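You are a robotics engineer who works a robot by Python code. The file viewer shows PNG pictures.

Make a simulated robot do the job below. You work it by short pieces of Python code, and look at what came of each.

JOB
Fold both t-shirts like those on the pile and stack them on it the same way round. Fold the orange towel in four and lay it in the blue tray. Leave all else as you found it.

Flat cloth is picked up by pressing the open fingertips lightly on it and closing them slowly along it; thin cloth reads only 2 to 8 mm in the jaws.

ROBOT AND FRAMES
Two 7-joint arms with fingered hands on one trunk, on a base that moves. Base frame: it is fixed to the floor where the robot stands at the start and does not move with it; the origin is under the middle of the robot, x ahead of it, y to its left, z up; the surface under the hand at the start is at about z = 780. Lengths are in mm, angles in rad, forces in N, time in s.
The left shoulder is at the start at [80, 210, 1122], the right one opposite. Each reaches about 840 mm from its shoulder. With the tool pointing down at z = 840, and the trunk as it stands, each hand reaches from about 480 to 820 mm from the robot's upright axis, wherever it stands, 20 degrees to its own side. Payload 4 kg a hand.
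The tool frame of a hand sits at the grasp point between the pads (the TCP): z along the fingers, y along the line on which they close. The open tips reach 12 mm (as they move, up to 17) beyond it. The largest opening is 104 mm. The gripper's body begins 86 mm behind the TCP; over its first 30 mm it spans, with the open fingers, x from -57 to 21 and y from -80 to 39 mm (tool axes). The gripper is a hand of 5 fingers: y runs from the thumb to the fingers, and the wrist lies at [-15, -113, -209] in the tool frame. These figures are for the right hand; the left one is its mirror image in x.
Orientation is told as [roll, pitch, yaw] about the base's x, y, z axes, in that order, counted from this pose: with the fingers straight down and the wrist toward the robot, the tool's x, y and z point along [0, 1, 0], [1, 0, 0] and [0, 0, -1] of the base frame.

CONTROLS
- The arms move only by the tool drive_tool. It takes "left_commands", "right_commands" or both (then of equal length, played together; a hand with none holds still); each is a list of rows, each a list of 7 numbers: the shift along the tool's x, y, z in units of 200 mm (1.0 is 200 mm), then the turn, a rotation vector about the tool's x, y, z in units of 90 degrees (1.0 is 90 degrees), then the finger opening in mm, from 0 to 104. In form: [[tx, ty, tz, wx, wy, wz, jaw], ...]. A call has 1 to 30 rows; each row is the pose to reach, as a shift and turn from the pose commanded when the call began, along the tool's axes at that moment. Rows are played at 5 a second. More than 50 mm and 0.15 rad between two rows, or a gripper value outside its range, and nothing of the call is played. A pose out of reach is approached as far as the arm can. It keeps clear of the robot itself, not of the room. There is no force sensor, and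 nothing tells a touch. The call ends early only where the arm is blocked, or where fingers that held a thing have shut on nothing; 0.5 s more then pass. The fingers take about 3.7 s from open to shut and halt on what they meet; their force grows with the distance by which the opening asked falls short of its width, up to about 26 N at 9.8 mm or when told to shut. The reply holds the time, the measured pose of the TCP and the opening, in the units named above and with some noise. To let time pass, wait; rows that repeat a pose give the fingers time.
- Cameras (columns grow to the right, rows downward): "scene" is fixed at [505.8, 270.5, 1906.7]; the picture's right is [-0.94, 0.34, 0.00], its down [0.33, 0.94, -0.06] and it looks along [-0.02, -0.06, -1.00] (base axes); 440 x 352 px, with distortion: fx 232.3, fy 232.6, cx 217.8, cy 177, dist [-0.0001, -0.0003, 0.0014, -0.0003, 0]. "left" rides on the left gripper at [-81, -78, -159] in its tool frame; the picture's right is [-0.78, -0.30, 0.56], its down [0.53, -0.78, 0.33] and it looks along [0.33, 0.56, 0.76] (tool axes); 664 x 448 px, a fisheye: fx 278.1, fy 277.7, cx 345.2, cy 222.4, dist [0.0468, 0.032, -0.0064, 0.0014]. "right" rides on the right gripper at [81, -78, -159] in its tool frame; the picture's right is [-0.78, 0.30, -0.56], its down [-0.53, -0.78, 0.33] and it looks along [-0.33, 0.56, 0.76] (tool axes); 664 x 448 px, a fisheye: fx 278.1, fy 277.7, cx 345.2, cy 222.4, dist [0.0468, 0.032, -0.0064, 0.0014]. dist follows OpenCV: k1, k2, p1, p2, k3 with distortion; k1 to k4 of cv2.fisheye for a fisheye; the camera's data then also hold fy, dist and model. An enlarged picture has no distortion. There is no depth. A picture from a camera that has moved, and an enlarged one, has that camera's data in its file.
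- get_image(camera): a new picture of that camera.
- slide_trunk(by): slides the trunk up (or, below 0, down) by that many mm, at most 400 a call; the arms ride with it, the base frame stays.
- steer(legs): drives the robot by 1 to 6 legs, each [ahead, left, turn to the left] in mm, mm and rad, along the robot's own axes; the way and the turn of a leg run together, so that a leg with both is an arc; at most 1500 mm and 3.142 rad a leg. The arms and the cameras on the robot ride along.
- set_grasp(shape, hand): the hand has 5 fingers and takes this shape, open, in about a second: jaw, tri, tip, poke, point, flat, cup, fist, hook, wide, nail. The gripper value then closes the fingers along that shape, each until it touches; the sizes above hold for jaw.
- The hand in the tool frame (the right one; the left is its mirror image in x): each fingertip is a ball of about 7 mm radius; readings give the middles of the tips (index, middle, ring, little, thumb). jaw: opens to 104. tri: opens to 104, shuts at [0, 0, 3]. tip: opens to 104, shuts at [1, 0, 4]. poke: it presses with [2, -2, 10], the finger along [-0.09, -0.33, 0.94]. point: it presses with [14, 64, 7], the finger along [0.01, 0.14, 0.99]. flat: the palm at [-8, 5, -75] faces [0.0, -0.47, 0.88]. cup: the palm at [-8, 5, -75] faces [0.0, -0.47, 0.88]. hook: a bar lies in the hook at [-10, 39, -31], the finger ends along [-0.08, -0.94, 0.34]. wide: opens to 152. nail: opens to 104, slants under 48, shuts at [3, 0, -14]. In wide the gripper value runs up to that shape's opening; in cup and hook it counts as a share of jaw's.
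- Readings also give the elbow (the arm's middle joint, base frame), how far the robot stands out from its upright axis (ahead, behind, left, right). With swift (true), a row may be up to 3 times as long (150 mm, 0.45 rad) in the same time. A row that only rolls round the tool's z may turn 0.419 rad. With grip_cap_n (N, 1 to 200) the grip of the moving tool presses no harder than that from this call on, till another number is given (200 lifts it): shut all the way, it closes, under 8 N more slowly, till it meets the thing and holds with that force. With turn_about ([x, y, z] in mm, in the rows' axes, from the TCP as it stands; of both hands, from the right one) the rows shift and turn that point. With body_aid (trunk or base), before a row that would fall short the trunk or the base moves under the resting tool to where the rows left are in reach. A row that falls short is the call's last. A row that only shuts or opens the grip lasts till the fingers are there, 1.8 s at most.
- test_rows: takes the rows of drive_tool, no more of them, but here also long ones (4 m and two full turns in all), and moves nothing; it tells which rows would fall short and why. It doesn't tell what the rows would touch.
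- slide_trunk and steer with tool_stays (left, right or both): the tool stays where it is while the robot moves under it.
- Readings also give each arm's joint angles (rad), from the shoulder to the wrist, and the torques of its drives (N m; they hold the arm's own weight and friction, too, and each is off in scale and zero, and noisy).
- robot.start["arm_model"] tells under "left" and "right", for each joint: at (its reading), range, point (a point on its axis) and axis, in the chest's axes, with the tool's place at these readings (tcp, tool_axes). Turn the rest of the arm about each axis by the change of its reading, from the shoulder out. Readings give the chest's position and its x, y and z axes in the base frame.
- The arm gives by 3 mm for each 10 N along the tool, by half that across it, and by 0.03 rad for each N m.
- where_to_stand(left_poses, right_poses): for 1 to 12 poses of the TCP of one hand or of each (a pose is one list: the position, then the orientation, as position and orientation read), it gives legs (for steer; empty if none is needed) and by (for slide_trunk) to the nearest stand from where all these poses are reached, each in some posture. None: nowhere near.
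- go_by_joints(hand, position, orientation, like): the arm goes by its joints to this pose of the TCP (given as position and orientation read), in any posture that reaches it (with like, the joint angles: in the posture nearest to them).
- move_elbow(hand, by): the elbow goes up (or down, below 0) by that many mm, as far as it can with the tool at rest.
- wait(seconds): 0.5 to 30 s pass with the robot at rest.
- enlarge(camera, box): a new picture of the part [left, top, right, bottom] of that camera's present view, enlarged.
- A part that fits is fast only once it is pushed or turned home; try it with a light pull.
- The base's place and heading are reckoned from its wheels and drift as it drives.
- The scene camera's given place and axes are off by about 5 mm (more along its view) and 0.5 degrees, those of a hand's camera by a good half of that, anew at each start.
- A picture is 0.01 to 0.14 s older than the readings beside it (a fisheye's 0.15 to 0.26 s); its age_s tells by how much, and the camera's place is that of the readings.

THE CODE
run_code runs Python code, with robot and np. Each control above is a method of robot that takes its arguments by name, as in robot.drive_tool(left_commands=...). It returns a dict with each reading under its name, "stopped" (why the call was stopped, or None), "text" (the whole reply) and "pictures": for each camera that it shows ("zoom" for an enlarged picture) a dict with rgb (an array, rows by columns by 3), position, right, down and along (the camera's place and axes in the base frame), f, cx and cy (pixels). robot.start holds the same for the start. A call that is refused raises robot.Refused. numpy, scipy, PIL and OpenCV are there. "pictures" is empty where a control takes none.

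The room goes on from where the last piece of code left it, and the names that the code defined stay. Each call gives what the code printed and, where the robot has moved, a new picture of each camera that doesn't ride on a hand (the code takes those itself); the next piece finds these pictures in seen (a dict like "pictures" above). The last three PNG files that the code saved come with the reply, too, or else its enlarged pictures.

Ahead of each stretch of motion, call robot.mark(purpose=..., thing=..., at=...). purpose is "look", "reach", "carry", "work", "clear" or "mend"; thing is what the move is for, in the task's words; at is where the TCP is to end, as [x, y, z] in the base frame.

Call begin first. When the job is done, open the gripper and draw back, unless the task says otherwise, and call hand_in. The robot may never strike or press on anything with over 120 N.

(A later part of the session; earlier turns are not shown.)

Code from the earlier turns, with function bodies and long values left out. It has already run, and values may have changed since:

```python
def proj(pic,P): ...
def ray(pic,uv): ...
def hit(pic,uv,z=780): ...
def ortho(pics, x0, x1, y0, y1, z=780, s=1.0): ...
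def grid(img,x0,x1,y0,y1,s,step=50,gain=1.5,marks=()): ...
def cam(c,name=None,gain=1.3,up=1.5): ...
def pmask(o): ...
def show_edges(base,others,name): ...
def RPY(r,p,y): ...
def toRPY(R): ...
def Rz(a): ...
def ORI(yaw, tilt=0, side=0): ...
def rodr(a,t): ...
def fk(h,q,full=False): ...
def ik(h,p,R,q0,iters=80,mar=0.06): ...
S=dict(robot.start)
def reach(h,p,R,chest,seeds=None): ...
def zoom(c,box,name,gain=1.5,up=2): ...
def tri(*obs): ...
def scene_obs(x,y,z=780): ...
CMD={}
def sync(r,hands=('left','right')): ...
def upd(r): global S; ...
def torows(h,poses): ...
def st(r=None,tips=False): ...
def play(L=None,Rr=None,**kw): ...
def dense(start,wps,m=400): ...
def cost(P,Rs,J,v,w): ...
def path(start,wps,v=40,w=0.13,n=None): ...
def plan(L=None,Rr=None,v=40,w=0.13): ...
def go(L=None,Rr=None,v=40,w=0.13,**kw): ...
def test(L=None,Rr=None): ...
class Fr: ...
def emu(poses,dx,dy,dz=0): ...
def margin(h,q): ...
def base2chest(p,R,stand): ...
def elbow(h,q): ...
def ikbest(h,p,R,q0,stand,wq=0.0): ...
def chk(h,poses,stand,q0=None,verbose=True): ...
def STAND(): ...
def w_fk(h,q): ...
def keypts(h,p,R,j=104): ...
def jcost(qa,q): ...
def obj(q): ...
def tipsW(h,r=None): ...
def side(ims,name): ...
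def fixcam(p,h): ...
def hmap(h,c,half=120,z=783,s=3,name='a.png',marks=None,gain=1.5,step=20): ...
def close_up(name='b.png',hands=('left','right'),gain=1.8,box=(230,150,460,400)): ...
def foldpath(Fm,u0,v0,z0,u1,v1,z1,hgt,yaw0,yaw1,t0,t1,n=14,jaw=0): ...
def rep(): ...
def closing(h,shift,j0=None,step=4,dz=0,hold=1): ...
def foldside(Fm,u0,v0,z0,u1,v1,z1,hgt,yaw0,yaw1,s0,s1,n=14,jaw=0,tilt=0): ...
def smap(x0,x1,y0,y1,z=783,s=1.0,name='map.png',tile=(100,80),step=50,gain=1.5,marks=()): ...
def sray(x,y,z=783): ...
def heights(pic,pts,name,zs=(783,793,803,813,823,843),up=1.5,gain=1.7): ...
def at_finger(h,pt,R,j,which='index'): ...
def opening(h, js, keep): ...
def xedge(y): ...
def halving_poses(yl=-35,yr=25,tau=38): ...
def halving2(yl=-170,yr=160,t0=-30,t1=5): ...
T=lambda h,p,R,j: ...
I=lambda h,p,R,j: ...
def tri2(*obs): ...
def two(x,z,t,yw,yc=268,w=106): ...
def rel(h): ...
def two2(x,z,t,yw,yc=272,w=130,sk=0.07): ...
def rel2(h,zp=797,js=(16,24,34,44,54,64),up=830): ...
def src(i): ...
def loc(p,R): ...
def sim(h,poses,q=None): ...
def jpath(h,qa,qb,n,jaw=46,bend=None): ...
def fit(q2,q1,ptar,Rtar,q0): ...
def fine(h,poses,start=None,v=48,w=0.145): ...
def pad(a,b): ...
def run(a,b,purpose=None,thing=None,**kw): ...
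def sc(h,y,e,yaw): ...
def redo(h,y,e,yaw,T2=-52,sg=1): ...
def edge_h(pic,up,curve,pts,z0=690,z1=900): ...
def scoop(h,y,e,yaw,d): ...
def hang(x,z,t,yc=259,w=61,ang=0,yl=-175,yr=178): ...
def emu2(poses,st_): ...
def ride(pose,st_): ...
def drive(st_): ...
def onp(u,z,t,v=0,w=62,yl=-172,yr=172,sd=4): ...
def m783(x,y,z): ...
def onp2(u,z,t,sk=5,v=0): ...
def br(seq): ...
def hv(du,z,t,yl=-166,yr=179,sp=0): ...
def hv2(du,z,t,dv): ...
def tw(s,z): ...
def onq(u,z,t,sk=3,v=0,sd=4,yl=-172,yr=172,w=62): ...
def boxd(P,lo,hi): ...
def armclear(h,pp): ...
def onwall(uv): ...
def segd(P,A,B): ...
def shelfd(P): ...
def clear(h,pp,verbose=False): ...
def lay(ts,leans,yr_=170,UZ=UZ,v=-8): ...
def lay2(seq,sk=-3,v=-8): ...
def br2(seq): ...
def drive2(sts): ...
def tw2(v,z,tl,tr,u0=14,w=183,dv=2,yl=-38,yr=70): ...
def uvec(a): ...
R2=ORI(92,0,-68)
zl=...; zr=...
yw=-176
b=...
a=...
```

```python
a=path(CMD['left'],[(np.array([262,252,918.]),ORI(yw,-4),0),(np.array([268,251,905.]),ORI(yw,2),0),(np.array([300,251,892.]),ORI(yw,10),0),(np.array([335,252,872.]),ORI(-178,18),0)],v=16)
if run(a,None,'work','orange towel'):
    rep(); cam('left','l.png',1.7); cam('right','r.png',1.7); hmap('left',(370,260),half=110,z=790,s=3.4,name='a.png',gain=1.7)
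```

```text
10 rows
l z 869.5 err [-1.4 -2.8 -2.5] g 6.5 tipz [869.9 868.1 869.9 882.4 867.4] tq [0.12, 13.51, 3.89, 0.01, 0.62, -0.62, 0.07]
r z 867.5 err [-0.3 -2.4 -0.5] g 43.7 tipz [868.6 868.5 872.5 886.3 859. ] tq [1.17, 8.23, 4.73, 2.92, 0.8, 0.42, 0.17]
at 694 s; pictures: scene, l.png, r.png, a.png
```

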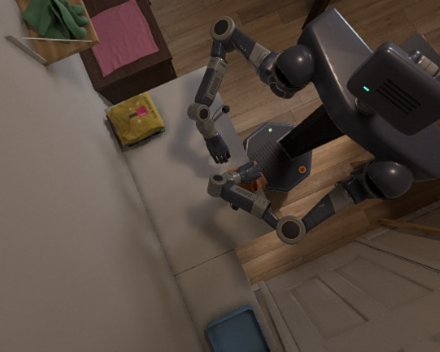

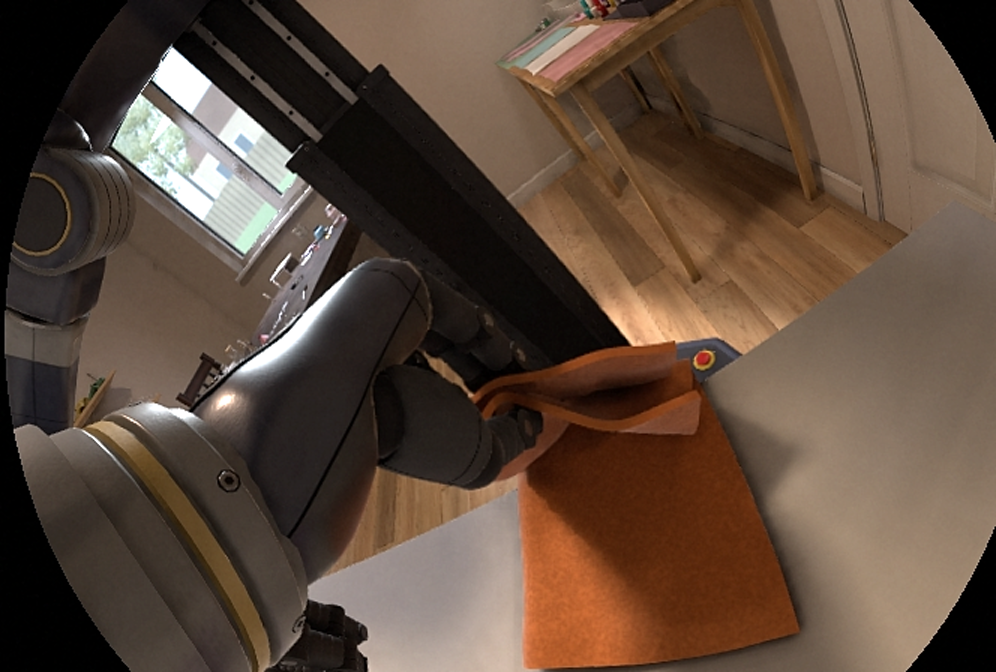

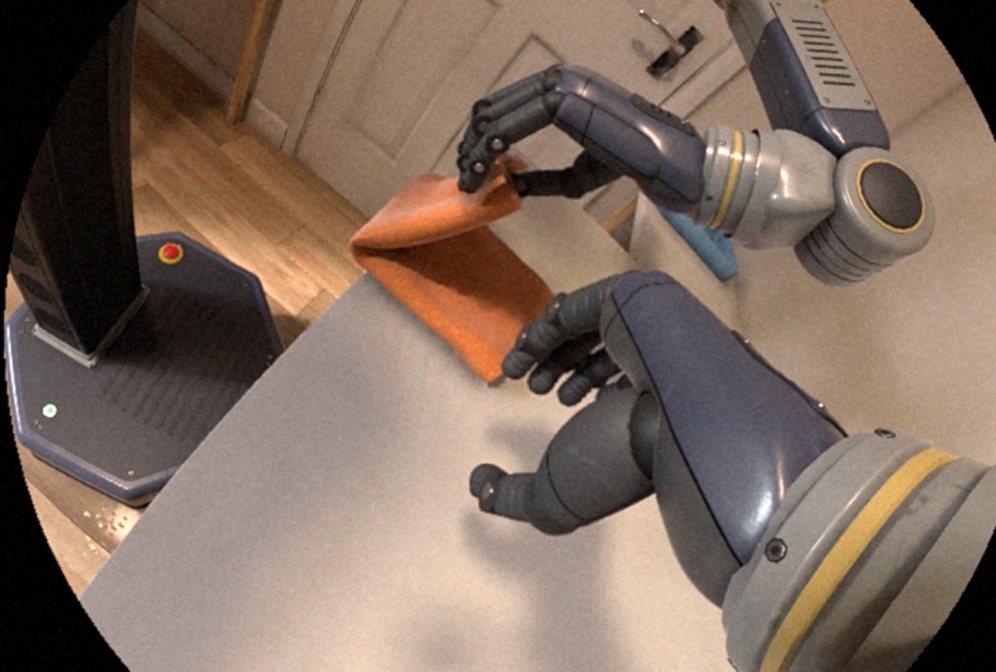

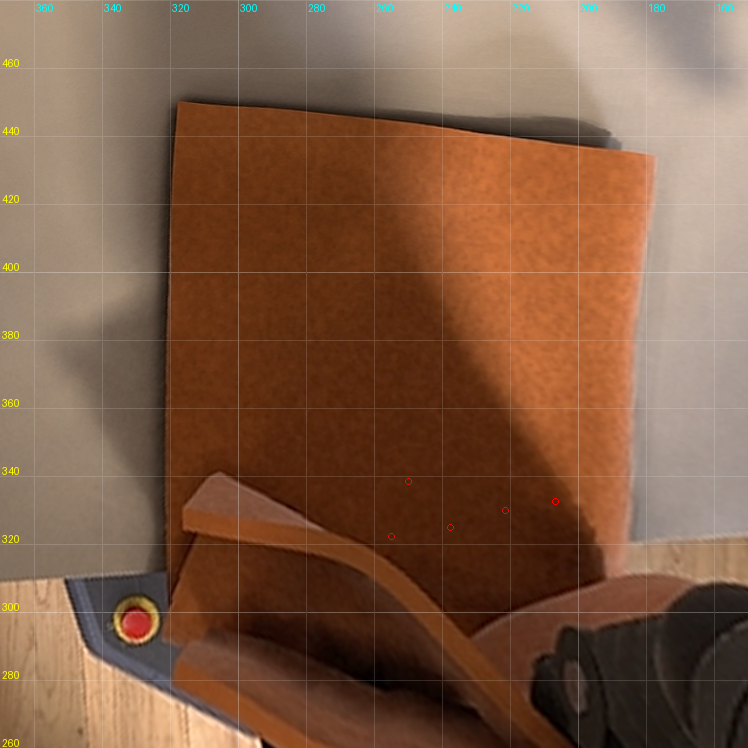

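```python
a=path(CMD['left'],[(np.array([378,256,858.]),ORI(-181,16),0),(np.array([408,258,838.]),ORI(-183,10),0)],v=16)
if run(a,None,'work','orange towel'):
    rep(); cam('left','l.png',1.7); cam('right','r.png',1.7); hmap('left',(390,260),half=110,z=790,s=3.4,name='a.png',gain=1.7)
```

```text
6 rows
l z 836.3 err [-0.2 -2.6 -1.7] g 6.5 tipz [835.1 833.7 836.1 848.7 834.2] tq [0.13, 15.3, 2.87, -0.54, 0.29, -0.83, -0.01]
r z 867.6 err [-0.5 -2.3 -0.4] g 43.7 tipz [868.7 868.6 872.6 886.4 859.1] tq [1.07, 8.34, 4.72, 2.7, 0.8, 0.4, 0.16]
at 696 s; pictures: scene, l.png, r.png, a.png
```

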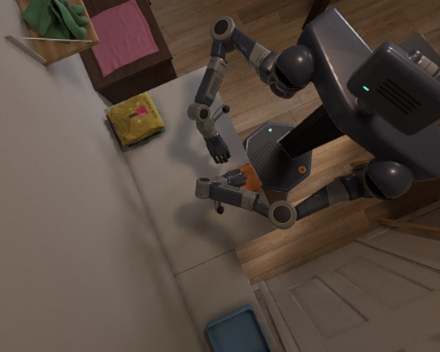

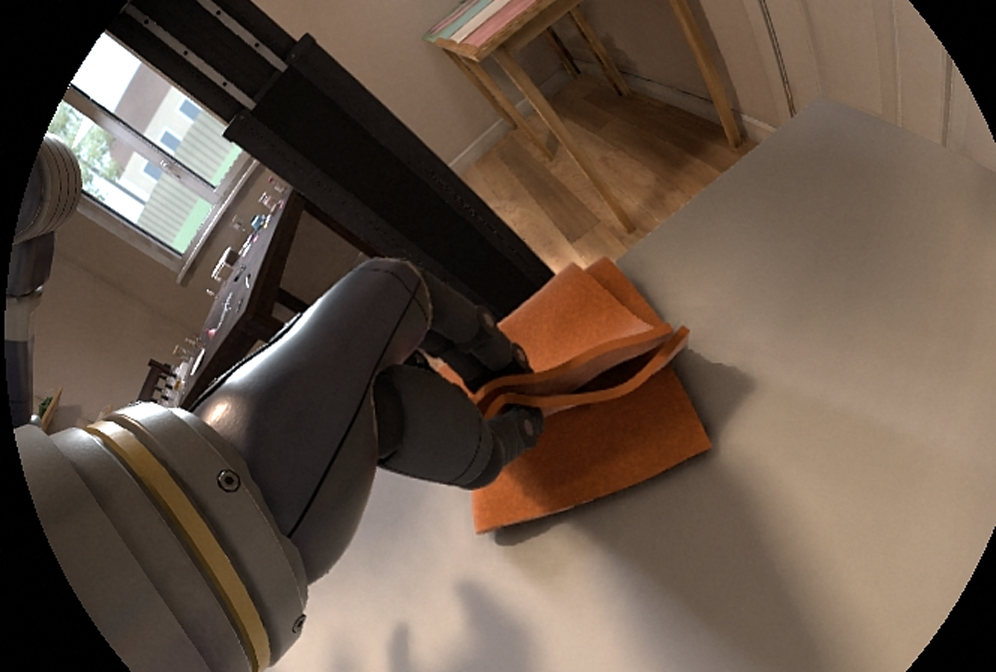

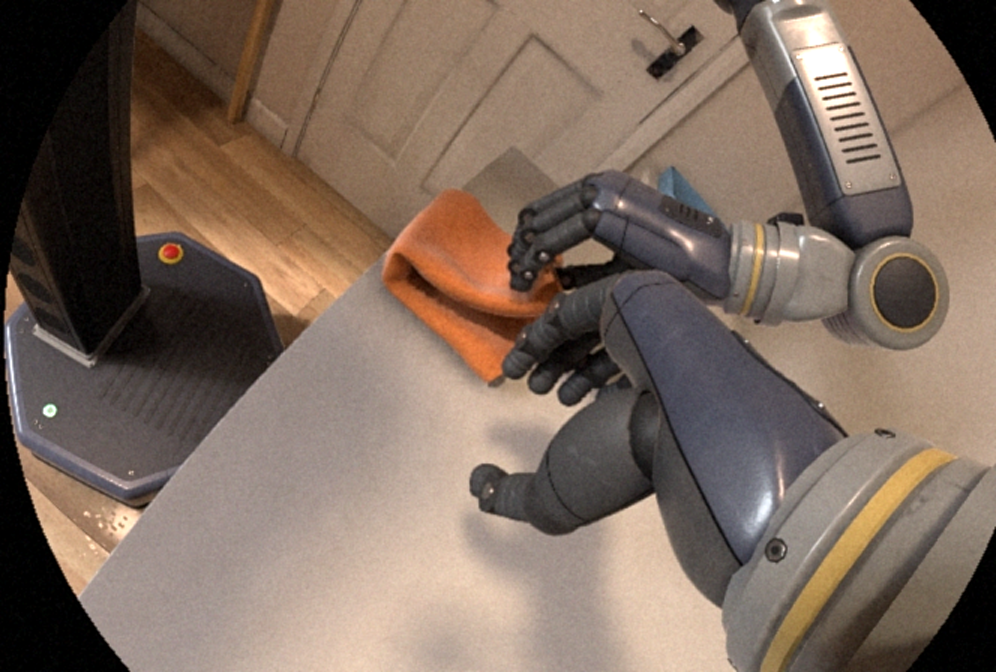

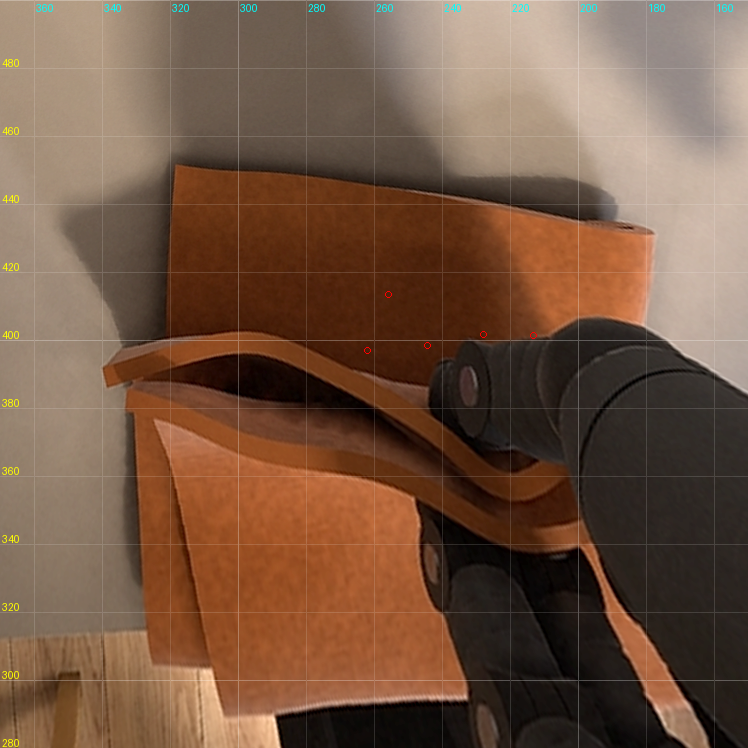

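```python
a=path(CMD['left'],[(np.array([413,259,819.]),ORI(-183,14),0)],v=12)
fi=keypts('left',*a[-1][:2],7)[0]; print(fi)
Uq=uvec(-3)
a+=[I('left',np.r_[(fi+Uq*dx)[:2],z],ORI(-183,t),j) for dx,z,t,j in [(0,817,9,16),(1,815,3,28),(4,813,-3,38),(10,812,-9,42),(17,812,-13,42),(17,826,-16,44),(5,855,-20,50)]]
print([keypts('left',*q)[[0,4],2].round().tolist() for q in a])
a+=path(a[-1],[I('left',[285,275,850],ORI(-178,-30),84)],v=40)
if run(a,None,'clear','orange towel'):
    rep(); cam('left','l.png',1.7); cam('right','r.png',1.7); hmap('left',(380,260),half=110,z=798,s=3.4,name='a.png',gain=1.7)
```

```text
[402.17351166 265.57562629 817.658997  ]
[[826.0, 825.0], [817.0, 815.0], [817.0, 814.0], [815.0, 815.0], [813.0, 818.0], [812.0, 823.0], [812.0, 827.0], [826.0, 844.0], [855.0, 879.0]]
14 rows
l z 876.0 err [-1.  -2.7 -2.2] g 85.5 tipz [847.6 847.6 850.  863.2 897.9] tq [-0.72, 8.89, 3.56, -1.35, 0.04, -0.02, 0.0]
r z 867.6 err [-0.5 -2.3 -0.4] g 43.7 tipz [868.7 868.6 872.6 886.4 859.1] tq [1.12, 8.3, 4.71, 2.61, 0.8, 0.4, 0.15]
at 700 s; pictures: scene, l.png, r.png, a.png
```

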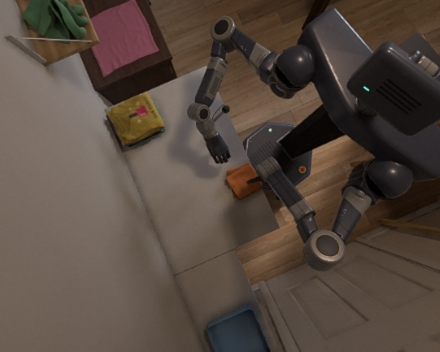

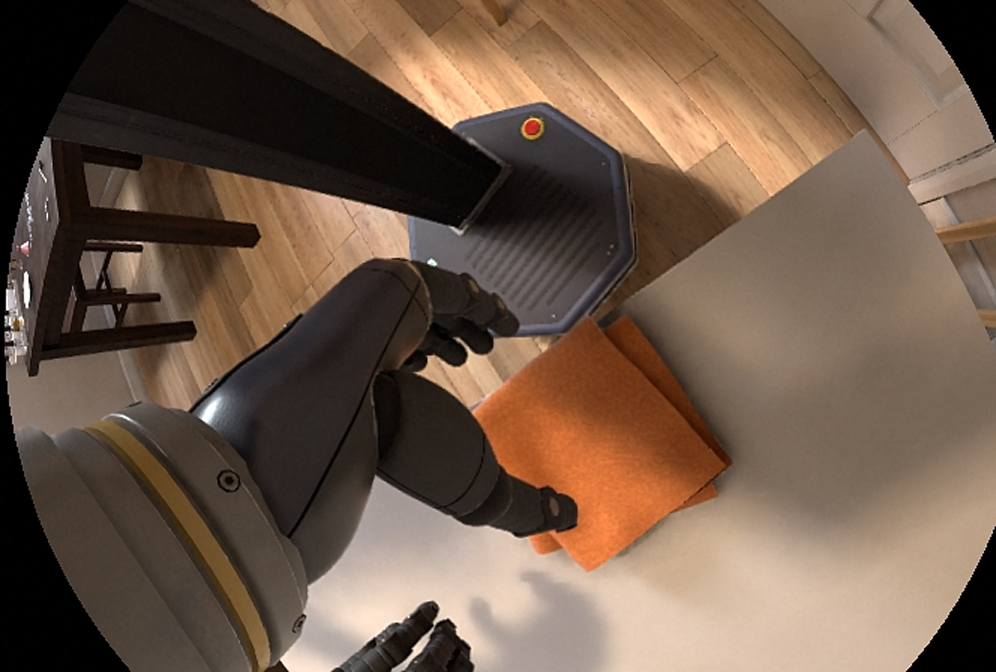

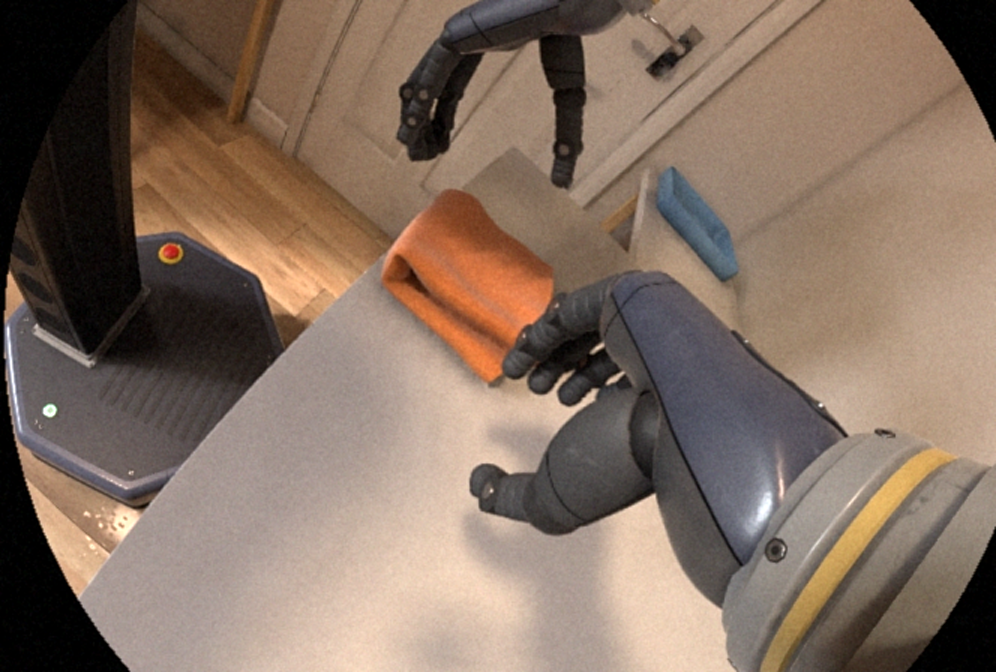

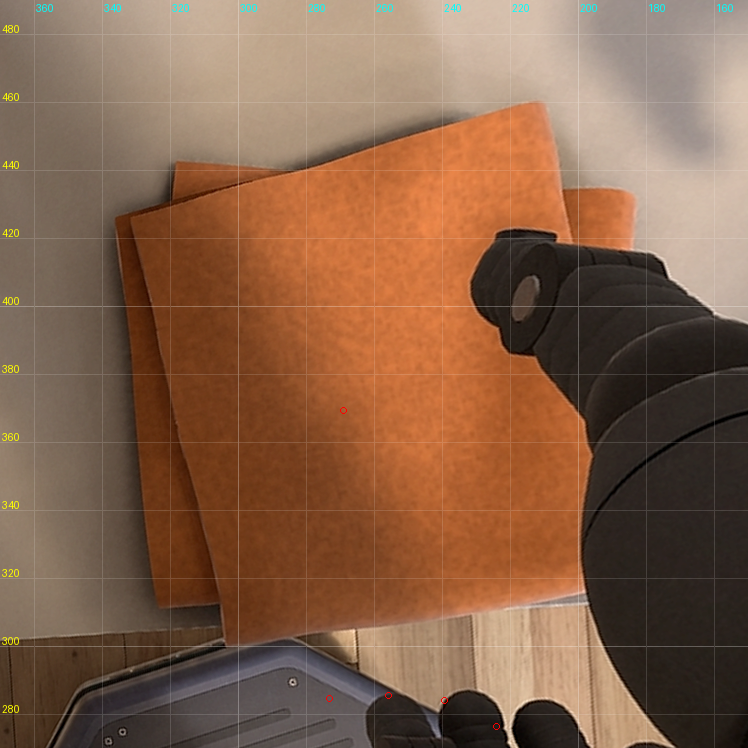

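```python
Rq=ORI(103,8); th0=np.array([423,188,794.])
b=path(CMD['right'],[T('right',th0+[2,-10,50],ORI(103,9),70),T('right',th0+[0,0,18],Rq,70)],v=28)+[T('right',th0+[0,0,6],Rq,70),T('right',th0,Rq,70)]
print(keypts('right',*b[-1])[:5].round())
a=path(CMD['left'],[I('left',[238,270,800],ORI(-178,-40),88)],n=4)
if run(a,b,'work','orange towel',grip_cap_n=20):
    rep(); side([hmap('right',(410,240),half=90,z=800,s=3.4,name=None,gain=1.7),hmap('left',(390,260),half=90,z=800,s=3.4,name=None,gain=1.7)],'a.png')
    b=[T('right',th0,ORI(103-k*0.6,8+k*0.45),70-k*4) for k in range(1,7)]
    if run(None,b,grip_cap_n=20):
        rep(); side([hmap('right',(410,240),half=90,z=800,s=3.4,name=None,gain=1.7),hmap('left',(390,260),half=90,z=800,s=3.4,name=None,gain=1.7)],'b.png'); cam('left','l.png',1.7)
```

```text
[[398. 268. 805.]
 [415. 272. 805.]
 [432. 275. 809.]
 [447. 276. 827.]
 [423. 188. 795.]]
8 rows
l z 833.5 err [-0.5 -2.7 -2.7] g 88.7 tipz [797.6 797.  799.  812.5 864.8] tq [-0.29, 8.72, 3.15, 0.24, -0.11, 0.02, -0.02]
r z 803.3 err [-0.8 -1.5  0.6] g 70.2 tipz [806.  805.7 810.  822.3 793.8] tq [1.19, 8.25, 4.15, 3.41, 0.23, 0.55, 0.18]
6 rows
l z 833.6 err [-0.3 -2.8 -2.6] g 88.7 tipz [797.7 797.1 799.1 812.6 864.9] tq [-0.43, 8.36, 3.08, 0.41, -0.12, 0.02, 0.02]
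r z 802.5 err [-0.9 -2.1  0.1] g 46.0 tipz [805.3 804.7 807.6 820.2 794.3] tq [0.62, 8.27, 4.42, 3.34, 0.29, 0.52, 0.18]
at 704 s; pictures: scene, a.png, b.png, l.png
```

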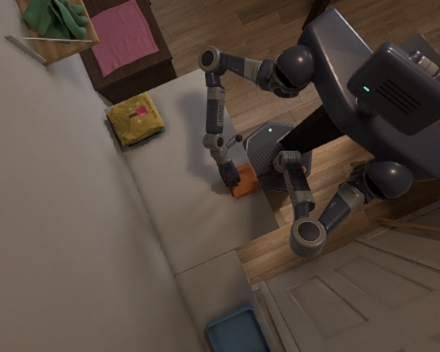

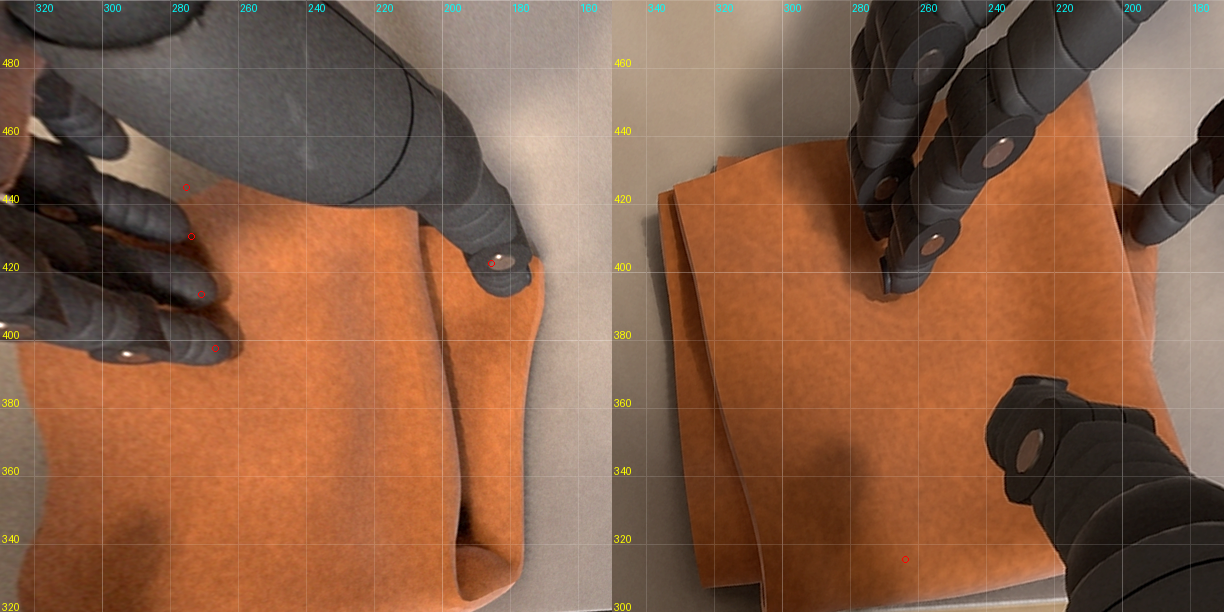

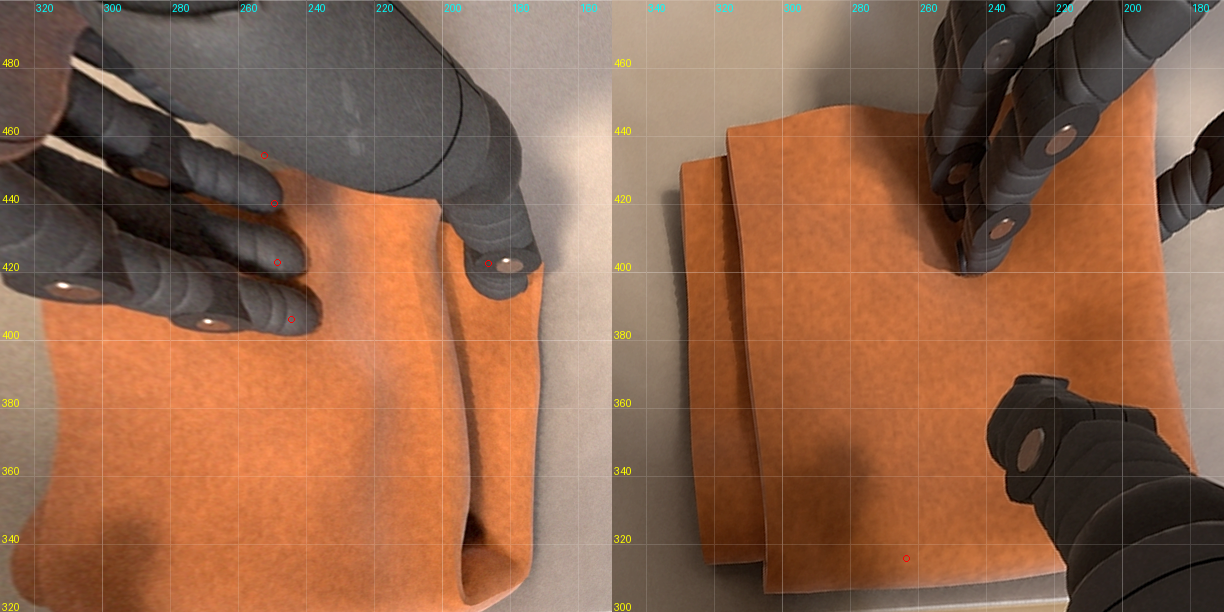

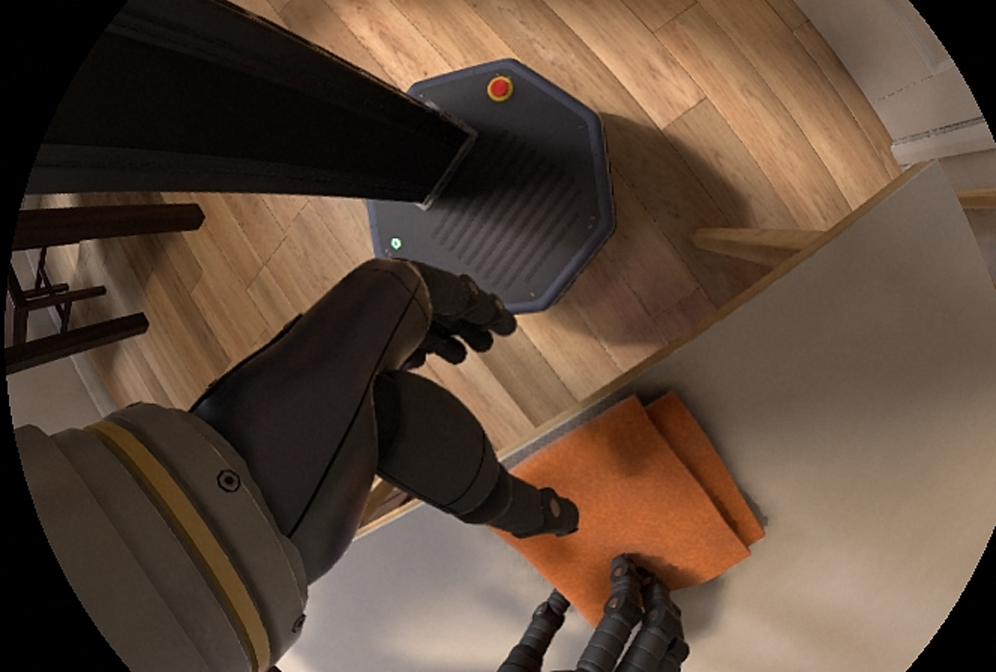

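```python
p,R,j=CMD['right']; dv=-uvec(3)*33
b=path(CMD['right'],[(p+dv,R,j)],n=4)+[(p+dv+[0,0,12],R,j)]
b+=path(b[-1],[(p+dv+[0,-15,55],R,j+6),(np.array([420,90,900.]),ORI(96,6),56)],v=40)
ys=258; es=xedge(ys); yw=-177
a=[CMD['left']]*3+path(CMD['left'],[I('left',[es-58,ys,756],ORI(yw,-45),98)],n=len(b)-3)
if run(a,b,'work','folded orange towel'):
    rep(); side([hmap('left',(350,255),half=100,z=797,s=3.4,name=None,gain=1.7),hmap('right',(350,255),half=100,z=797,s=3.4,name=None,gain=1.7)],'a.png'); cam('right','r.png',1.6); smap(230,470,130,380,s=3,z=800,step=20,tile=(64,56))
```

```text
10 rows
l z 795.2 err [ 0.1 -2.2 -3.6] g 95.7 tipz [753.7 751.8 755.2 769.  833.1] tq [0.08, 9.68, 3.31, 1.14, -0.18, -0.04, -0.01]
r z 899.7 err [-1.1 -2.7 -0.3] g 54.9 tipz [899.6 899.6 903.5 915.9 892.1] tq [0.69, 8.73, 4.56, 2.05, 0.57, 0.6, 0.2]
at 706 s; pictures: scene, a.png, r.png, map.png
```

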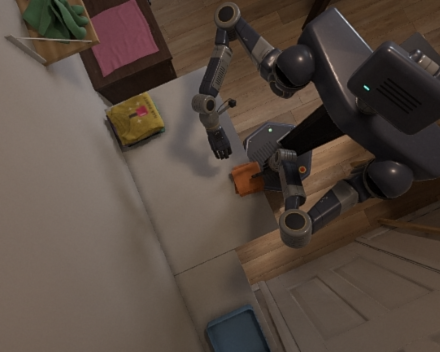

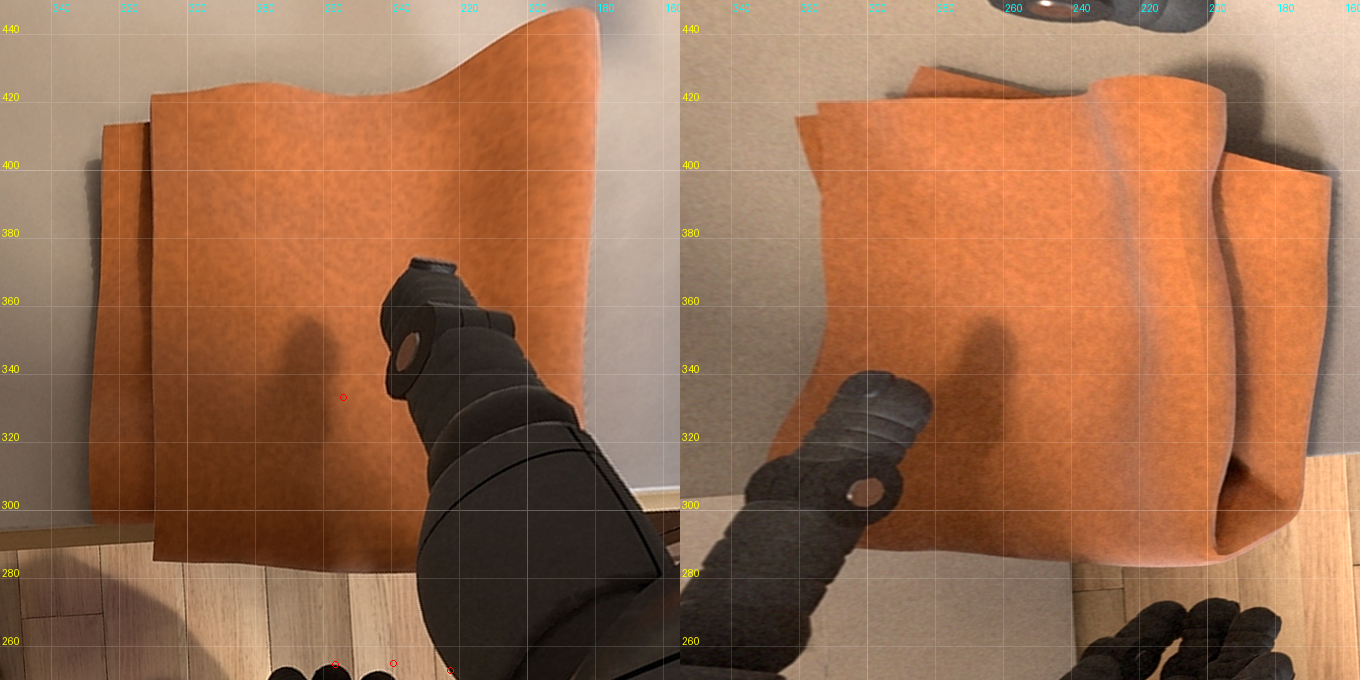

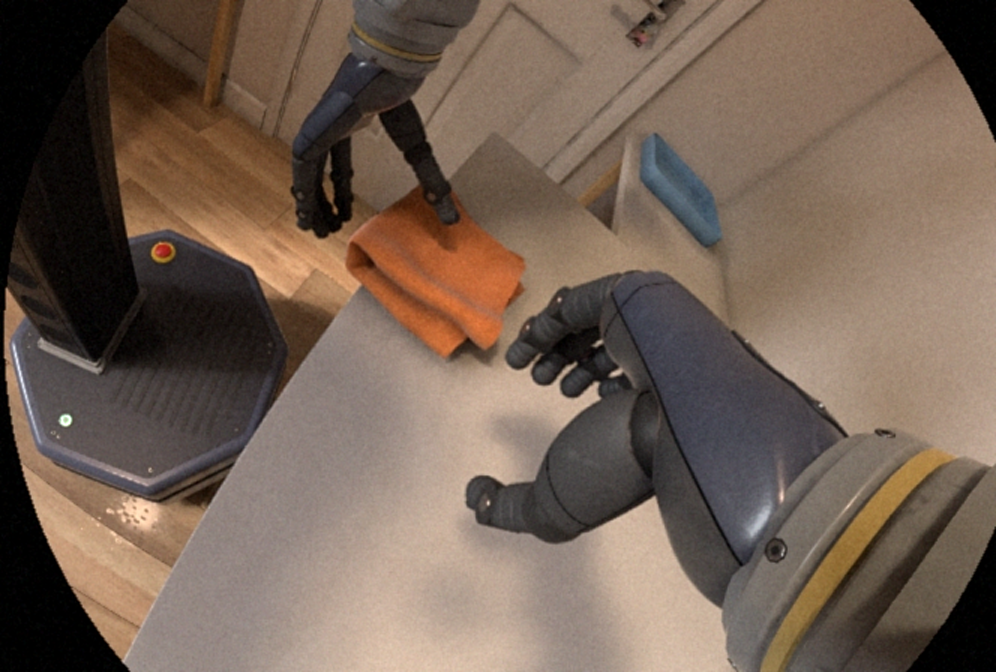

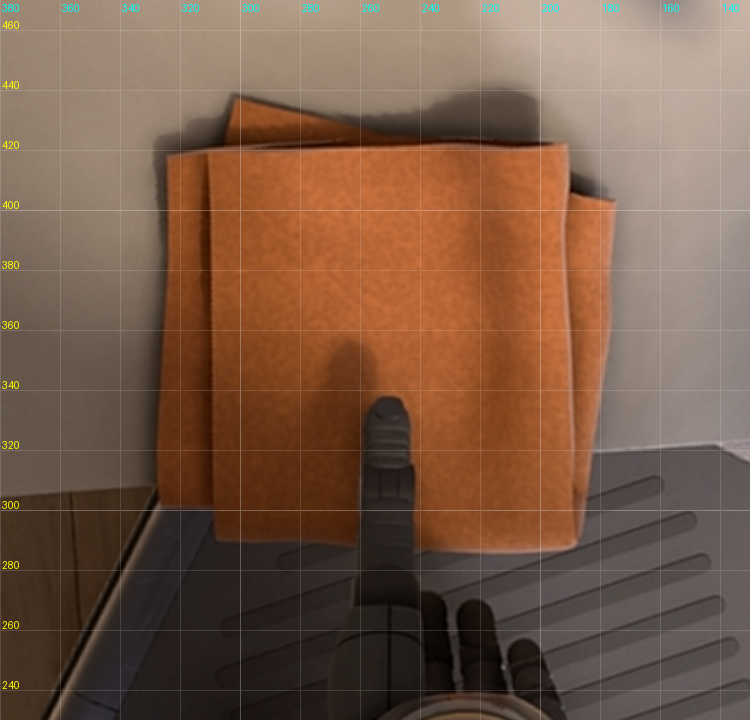

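```python
ys=257; es=xedge(ys); yw=-180
a=[I('left',[es+dx,ys+dy,z],ORI(yw,t),j) for dx,dy,z,t,j in [(-38,0,750,-48,98),(-22,0,753,-51,94),(-14,0,765,-53,84),(-12,0,778,-54,72),(-8,0,790,-55,62)]]
for i,j in enumerate((55,48,41,34,27,20,13,6,0,0)):
    p,R,_=I('left',[es-8+min(i+1,4)*1.8,ys,792.5],ORI(yw,-55),max(j,14)); a.append((p,R,j))
if run(a,None,'reach','folded orange towel',grip_cap_n=12):
    rep(); close_up('a.png',gain=2.2,box=(220,110,500,390))
    pL0=CMD['left'][0].copy(); print(pL0)
    a=path(CMD['left'],[(pL0+[0,0,30],ORI(yw,-55),0),(pL0+[10,4,75],ORI(yw+3,-54),0)],v=22)
    if run(a,None,'carry','folded orange towel'):
        rep(); cam('left','l.png',1.7); cam('right','r.png',1.7)
```

```text
15 rows
l z 803.9 err [-0.  -1.9 -2.8] g 12.2 tipz [792.9 792.  796.8 803.7 811.9] tq [-0.36, 9.17, 3.19, 1.02, -0.42, -0.21, 0.03]
r z 899.5 err [-1.1 -2.2 -0.5] g 54.9 tipz [899.3 899.3 903.2 915.6 892. ] tq [1.12, 8.24, 4.6, 1.93, 0.66, 0.54, 0.15]
[315.73625015 251.         806.67201039]
4 rows
l z 879.0 err [-0.9 -2.2 -2.7] g 11.7 tipz [868.1 866.7 872.3 878.9 886.9] tq [-0.78, 9.46, 3.45, -0.7, -0.32, -0.25, -0.03]
r z 899.5 err [-1.2 -2.  -0.5] g 54.9 tipz [899.3 899.3 903.2 915.6 892. ] tq [1.26, 8.37, 4.64, 2.0, 0.69, 0.5, 0.14]
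at 712 s; pictures: scene, a.png, l.png, r.png
```

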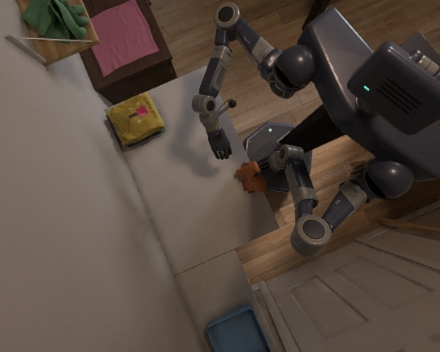

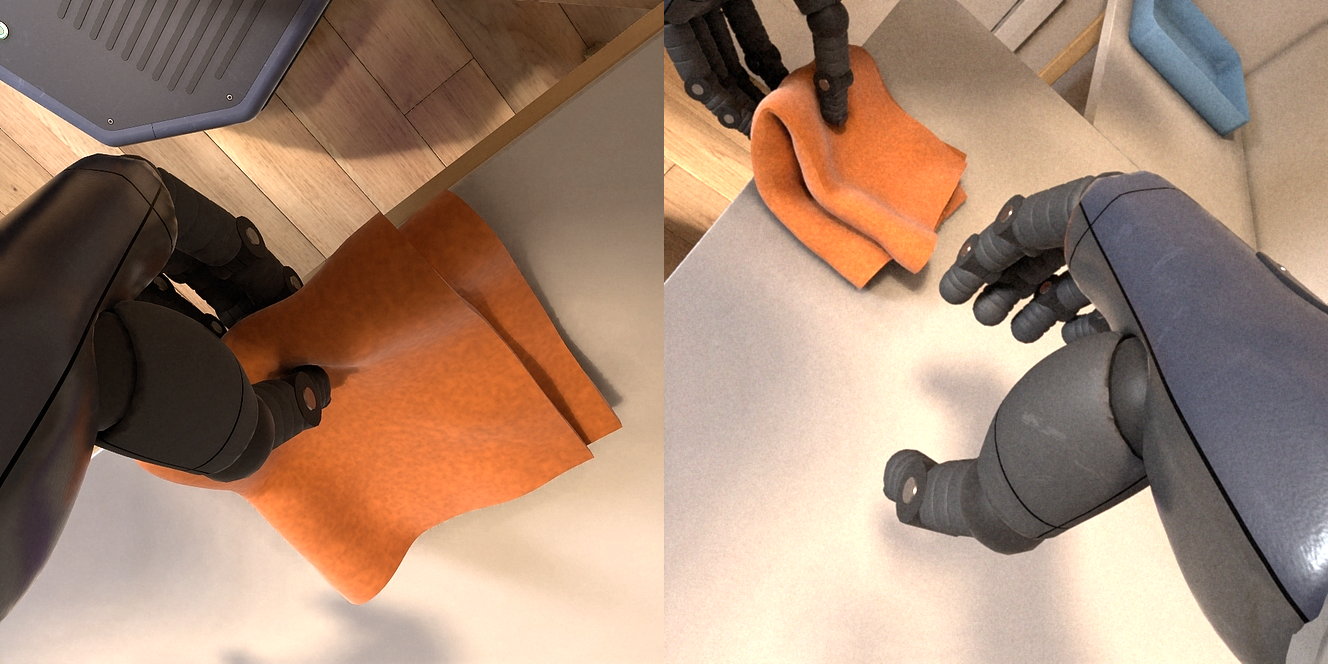

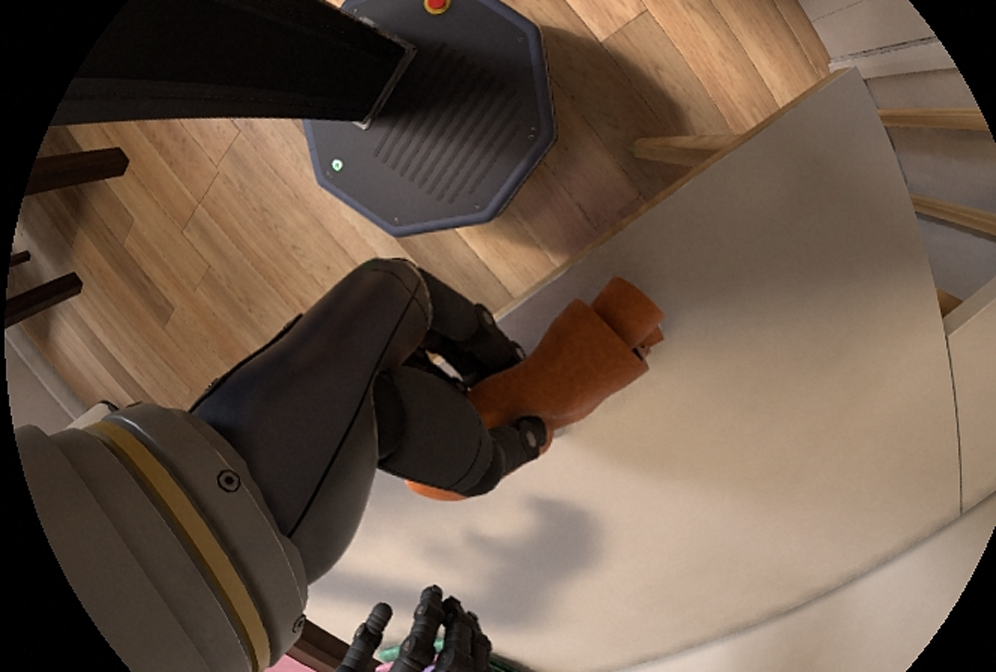

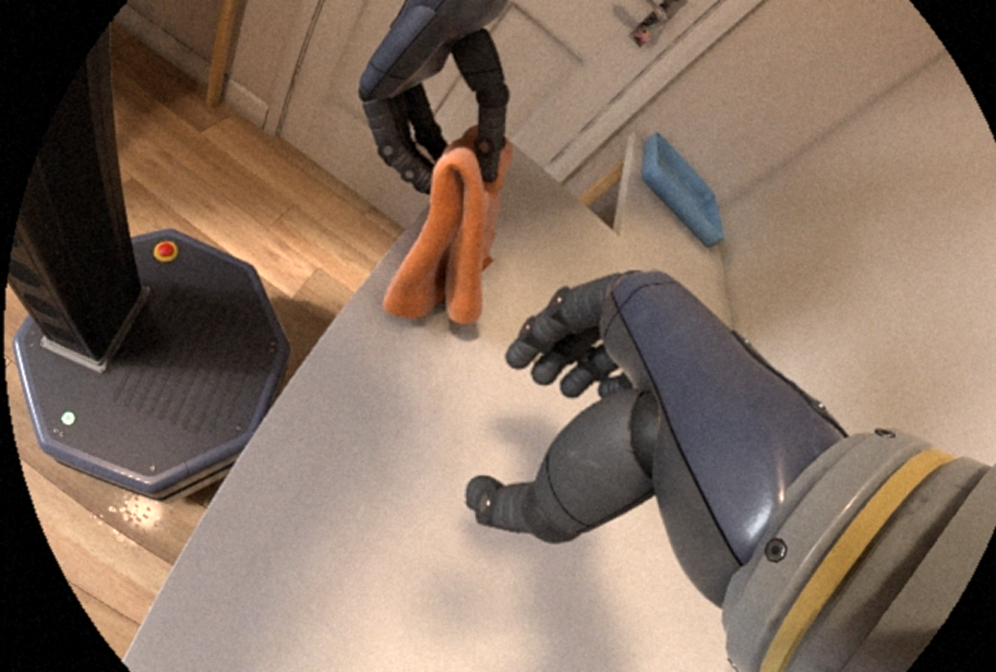

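```python
FB=Fr((657,905),3.7)  # tray centre, to be measured again there
def tp(u,z,t,v=-5): return (FB.P(u,v,z),ORI(-176.3,t),0)
TP=[tp(-20,950,-62),tp(40,890,-68),tp(40,862,-68),tp(10,838,-62),tp(-10,815,-52)]
for st_ in ((22,495,0.47),(25,540,0.45),(35,590,0.40),(40,600,0.5),(35,590,0.3),(60,650,0.4)):
    bx,by,hd=st_; pre=(np.r_[np.array([bx,by])+Rz(hd)[:2,:2]@[520,60],960],ORI(-176.3,-58),0)
    pp=path(CMD['left'],emu2([pre],st_),v=40)+emu2(path(pre,TP,v=30),st_)
    r=sim('left',pp); el=[ride((w_fk('left',q)[2][3],np.eye(3),0),st_)[0] for q,ok in r]
    k0=len(path(CMD['left'],emu2([pre],st_),v=40))-1
    print(st_,all(ok for q,ok in r),'q4min',round(min(q[3] for q,ok in r),2),'door gap',round(min(1035+0.076*e[0]-e[1] for e in el[k0:])),'elb',el[k0].round(),el[-1].round(),'leg',round(boxd(np.array([bx,by,0]),[330,475,0],[365,505,0])),test(pp,None).split('\n')[0][:80])
```

```text
(22, 495, 0.47) False q4min 0.53 door gap 98 elb [ 145.  938. 1310.] [ 238.  884. 1101.] leg 308 left hand would fall short: row 15, 16, 17, 18, 19, 20 (row 15: joint 7 at its e
(25, 540, 0.45) False q4min 0.52 door gap 65 elb [ 159.  979. 1310.] [ 260.  912. 1112.] leg 307 every row is in reach
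(35, 590, 0.4) True q4min 0.71 door gap 30 elb [ 194. 1019. 1310.] [ 288.  960. 1149.] leg 307 every row is in reach
(40, 600, 0.5) True q4min 0.58 door gap -2 elb [ 147. 1048. 1309.] [ 281.  947. 1139.] leg 305 every row is in reach
(35, 590, 0.3) True q4min 0.87 door gap 37 elb [ 243.  993. 1310.] [ 300.  978. 1161.] leg 307 every row is in reach
(60, 650, 0.4) True q4min 0.92 door gap -27 elb [ 219. 1079. 1310.] [ 318. 1011. 1165.] leg 306 every row is in reach
at 712 s; pictures: scene
```

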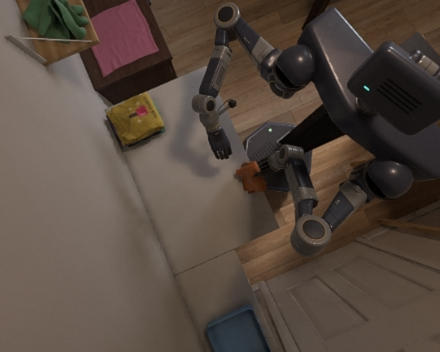

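```python
def tp(u,z,t,v=-5,ang=3.7,dy=0):
    Fq=Fr((657,905),ang); return (Fq.P(u,v,z),ORI(ang-180+dy,t),0)
for ang in (3.7,93.7):
  for st_ in ((22,495,0.47),(22,510,0.38),(25,530,0.35),(22,495,0.6),(22,495,0.3)):
   for tm in (-60,-68):
    TP=[tp(0,930,tm+2,ang=ang),tp(40,890,tm,ang=ang),tp(40,862,tm,ang=ang),tp(10,838,tm+5,ang=ang),tp(-10,815,-52,ang=ang)]
    bx,by,hd=st_; pre=(np.r_[np.array([bx,by])+Rz(hd)[:2,:2]@[620,110],960],ORI(ang-180,-56),0)
    p1=path(CMD['left'],emu2([pre],st_),v=40); pp=p1+emu2(path(pre,TP,v=30),st_)
    r=sim('left',pp); el=[ride((w_fk('left',q)[2][3],np.eye(3),0),st_)[0] for q,ok in r]; k0=len(p1)-1
    print(ang,st_,tm,all(ok for q,ok in r),'q4min',round(min(q[3] for q,ok in r),2),'gap',round(min(1035+0.076*e[0]-e[1] for e in el[k0:])),'q7',r[-3][0][6].round(2),test(pp,None).split('\n')[0][:100])
```

```text
3.7 (22, 495, 0.47) -60 False q4min 0.46 gap 92 q7 -2.98 left hand would fall short: row 14, 15, 16, 17, 18, 19 (row 14: joint 7 at its end (1 is at the shou
3.7 (22, 495, 0.47) -68 False q4min 0.53 gap 92 q7 -2.98 left hand would fall short: row 15, 16, 17, 18, 19, 20 (row 15: joint 7 at its end (1 is at the shou
3.7 (22, 510, 0.38) -60 False q4min 0.54 gap 99 q7 -2.98 left hand would fall short: row 15, 16, 17, 18, 19 (row 15: joint 7 at its end (1 is at the shoulder
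3.7 (22, 510, 0.38) -68 False q4min 0.6 gap 98 q7 -2.98 left hand would fall short: row 19 (row 19: joint 7 at its end (1 is at the shoulder); short by 6.0 
3.7 (25, 530, 0.35) -60 False q4min 0.55 gap 88 q7 -2.98 every row is in reach
3.7 (25, 530, 0.35) -68 True q4min 0.64 gap 86 q7 -2.85 every row is in reach
3.7 (22, 495, 0.6) -60 False q4min 0.38 gap 68 q7 -2.98 left hand would fall short: row 14, 15, 16, 17, 18, 19, 20, 21 (row 14: joint 7 at its end (1 is at 
3.7 (22, 495, 0.6) -68 False q4min 0.41 gap 68 q7 -2.98 left hand would fall short: row 16, 17, 18, 19, 20, 21, 22 (row 16: joint 7 at its end (1 is at the 
3.7 (22, 495, 0.3) -60 False q4min 0.62 gap 119 q7 -2.98 left hand would fall short: row 16, 17, 18, 19, 20 (row 16: joint 7 at its end (1 is at the shoulder
3.7 (22, 495, 0.3) -68 False q4min 0.68 gap 109 q7 -2.96 every row is in reach
93.7 (22, 495, 0.47) -60 False q4min 0.05 gap 213 q7 -1.59 left hand would fall short: row 13, 14, 15, 16, 17, 18, 19, 20, 21, 22 (row 13: joint 4 at its end (
93.7 (22, 495, 0.47) -68 False q4min 0.05 gap 213 q7 -1.51 left hand would fall short: row 13, 14, 15, 16, 17, 18, 19, 20, 21, 22 (row 13: joint 4 at its end (
93.7 (22, 510, 0.38) -60 False q4min 0.05 gap 233 q7 -1.57 left hand would fall short: row 14, 15, 16, 17, 18, 19, 20, 21, 22 (row 14: joint 4 at its end (1 is
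93.7 (22, 510, 0.38) -68 False q4min 0.05 gap 233 q7 -1.48 left hand would fall short: row 14, 15, 16, 17, 18, 19, 20, 21, 22, 23 (row 14: joint 4 at its end (
93.7 (25, 530, 0.35) -60 False q4min 0.05 gap 226 q7 -1.54 left hand would fall short: row 14, 15, 16, 17, 18, 19, 20, 21, 22 (row 14: joint 4 at its end (1 is
93.7 (25, 530, 0.35) -68 False q4min 0.05 gap 226 q7 -1.46 left hand would fall short: row 14, 15, 16, 17, 18, 19, 20, 21, 22 (row 14: joint 4 at its end (1 is
93.7 (22, 495, 0.6) -60 False q4min 0.05 gap 170 q7 -1.61 left hand would fall short: row 13, 14, 15, 16, 17, 18, 19, 20, 21, 22 (row 13: joint 4 at its end (
93.7 (22, 495, 0.6) -68 False q4min 0.05 gap 170 q7 -1.53 left hand would fall short: row 13, 14, 15, 16, 17, 18, 19, 20, 21, 22, 23 (row 13: joint 4 at its e
93.7 (22, 495, 0.3) -60 False q4min 0.05 gap 268 q7 -1.59 left hand would fall short: row 15, 16, 17, 18, 19, 20, 21, 22, 23, 24 (row 15: joint 4 at its end (
93.7 (22, 495, 0.3) -68 False q4min 0.05 gap 276 q7 -1.5 left hand would fall short: row 15, 16, 17, 18, 19, 20, 21, 22, 23, 24 (row 15: joint 4 at its end (
at 712 s; pictures: scene
```

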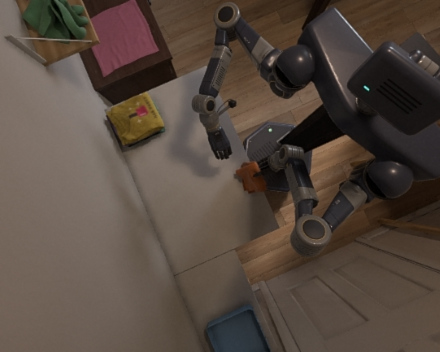

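```python
for ang,sts in ((3.7,((25,535,0.25),(27,545,0.2),(27,550,0.12),(25,535,0.15))),(93.7,((45,630,0.35),(45,630,0.2),(65,670,0.25)))):
  for st_ in sts:
    tm=-66
    TP=[tp(0,930,tm+4,ang=ang),tp(40,890,tm,ang=ang),tp(40,862,tm,ang=ang),tp(10,838,tm+5,ang=ang),tp(-10,815,-52,ang=ang),tp(-35,850,-45,ang=ang),tp(-60,930,-50,ang=ang)]
    bx,by,hd=st_; pre=(np.r_[np.array([bx,by])+Rz(hd)[:2,:2]@[600,170],960],ORI(ang-180,-56),0)
    p1=path(CMD['left'],emu2([pre],st_),v=40); pp=p1+emu2(path(pre,TP,v=30),st_)
    r=sim('left',pp); el=[ride((w_fk('left',q)[2][3],np.eye(3),0),st_)[0] for q,ok in r]; k0=len(p1)-1
    print(ang,st_,all(ok for q,ok in r),'q4min',round(min(q[3] for q,ok in r),2),'gap',round(min(1035+0.076*e[0]-e[1] for e in el[k0:])),'q7min',round(min(q[6] for q,ok in r),2),test(pp,None).split('\n')[0][:100])
```

```text
3.7 (25, 535, 0.25) True q4min 0.83 gap 78 q7min -2.89 every row is in reach
3.7 (27, 545, 0.2) True q4min 0.92 gap 69 q7min -2.82 every row is in reach
3.7 (27, 550, 0.12) True q4min 1.03 gap 63 q7min -2.77 every row is in reach
3.7 (25, 535, 0.15) True q4min 0.96 gap 74 q7min -2.83 every row is in reach
93.7 (45, 630, 0.35) False q4min 0.05 gap 67 q7min -1.39 left hand would fall short: row 16, 17, 18, 19, 20, 21, 22, 23, 24, 25, 26, 27 (row 16: joint 4 at i
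93.7 (45, 630, 0.2) False q4min 0.05 gap 126 q7min -1.39 left hand would fall short: row 17, 18, 19, 20, 21, 22, 23, 24, 25, 26, 27 (row 17: joint 4 at its e
93.7 (65, 670, 0.25) False q4min 0.05 gap 67 q7min -1.31 left hand would fall short: row 17, 18, 19, 20, 21, 22, 23, 24, 25, 26, 27 (row 17: joint 4 at its e
at 712 s; pictures: scene
```

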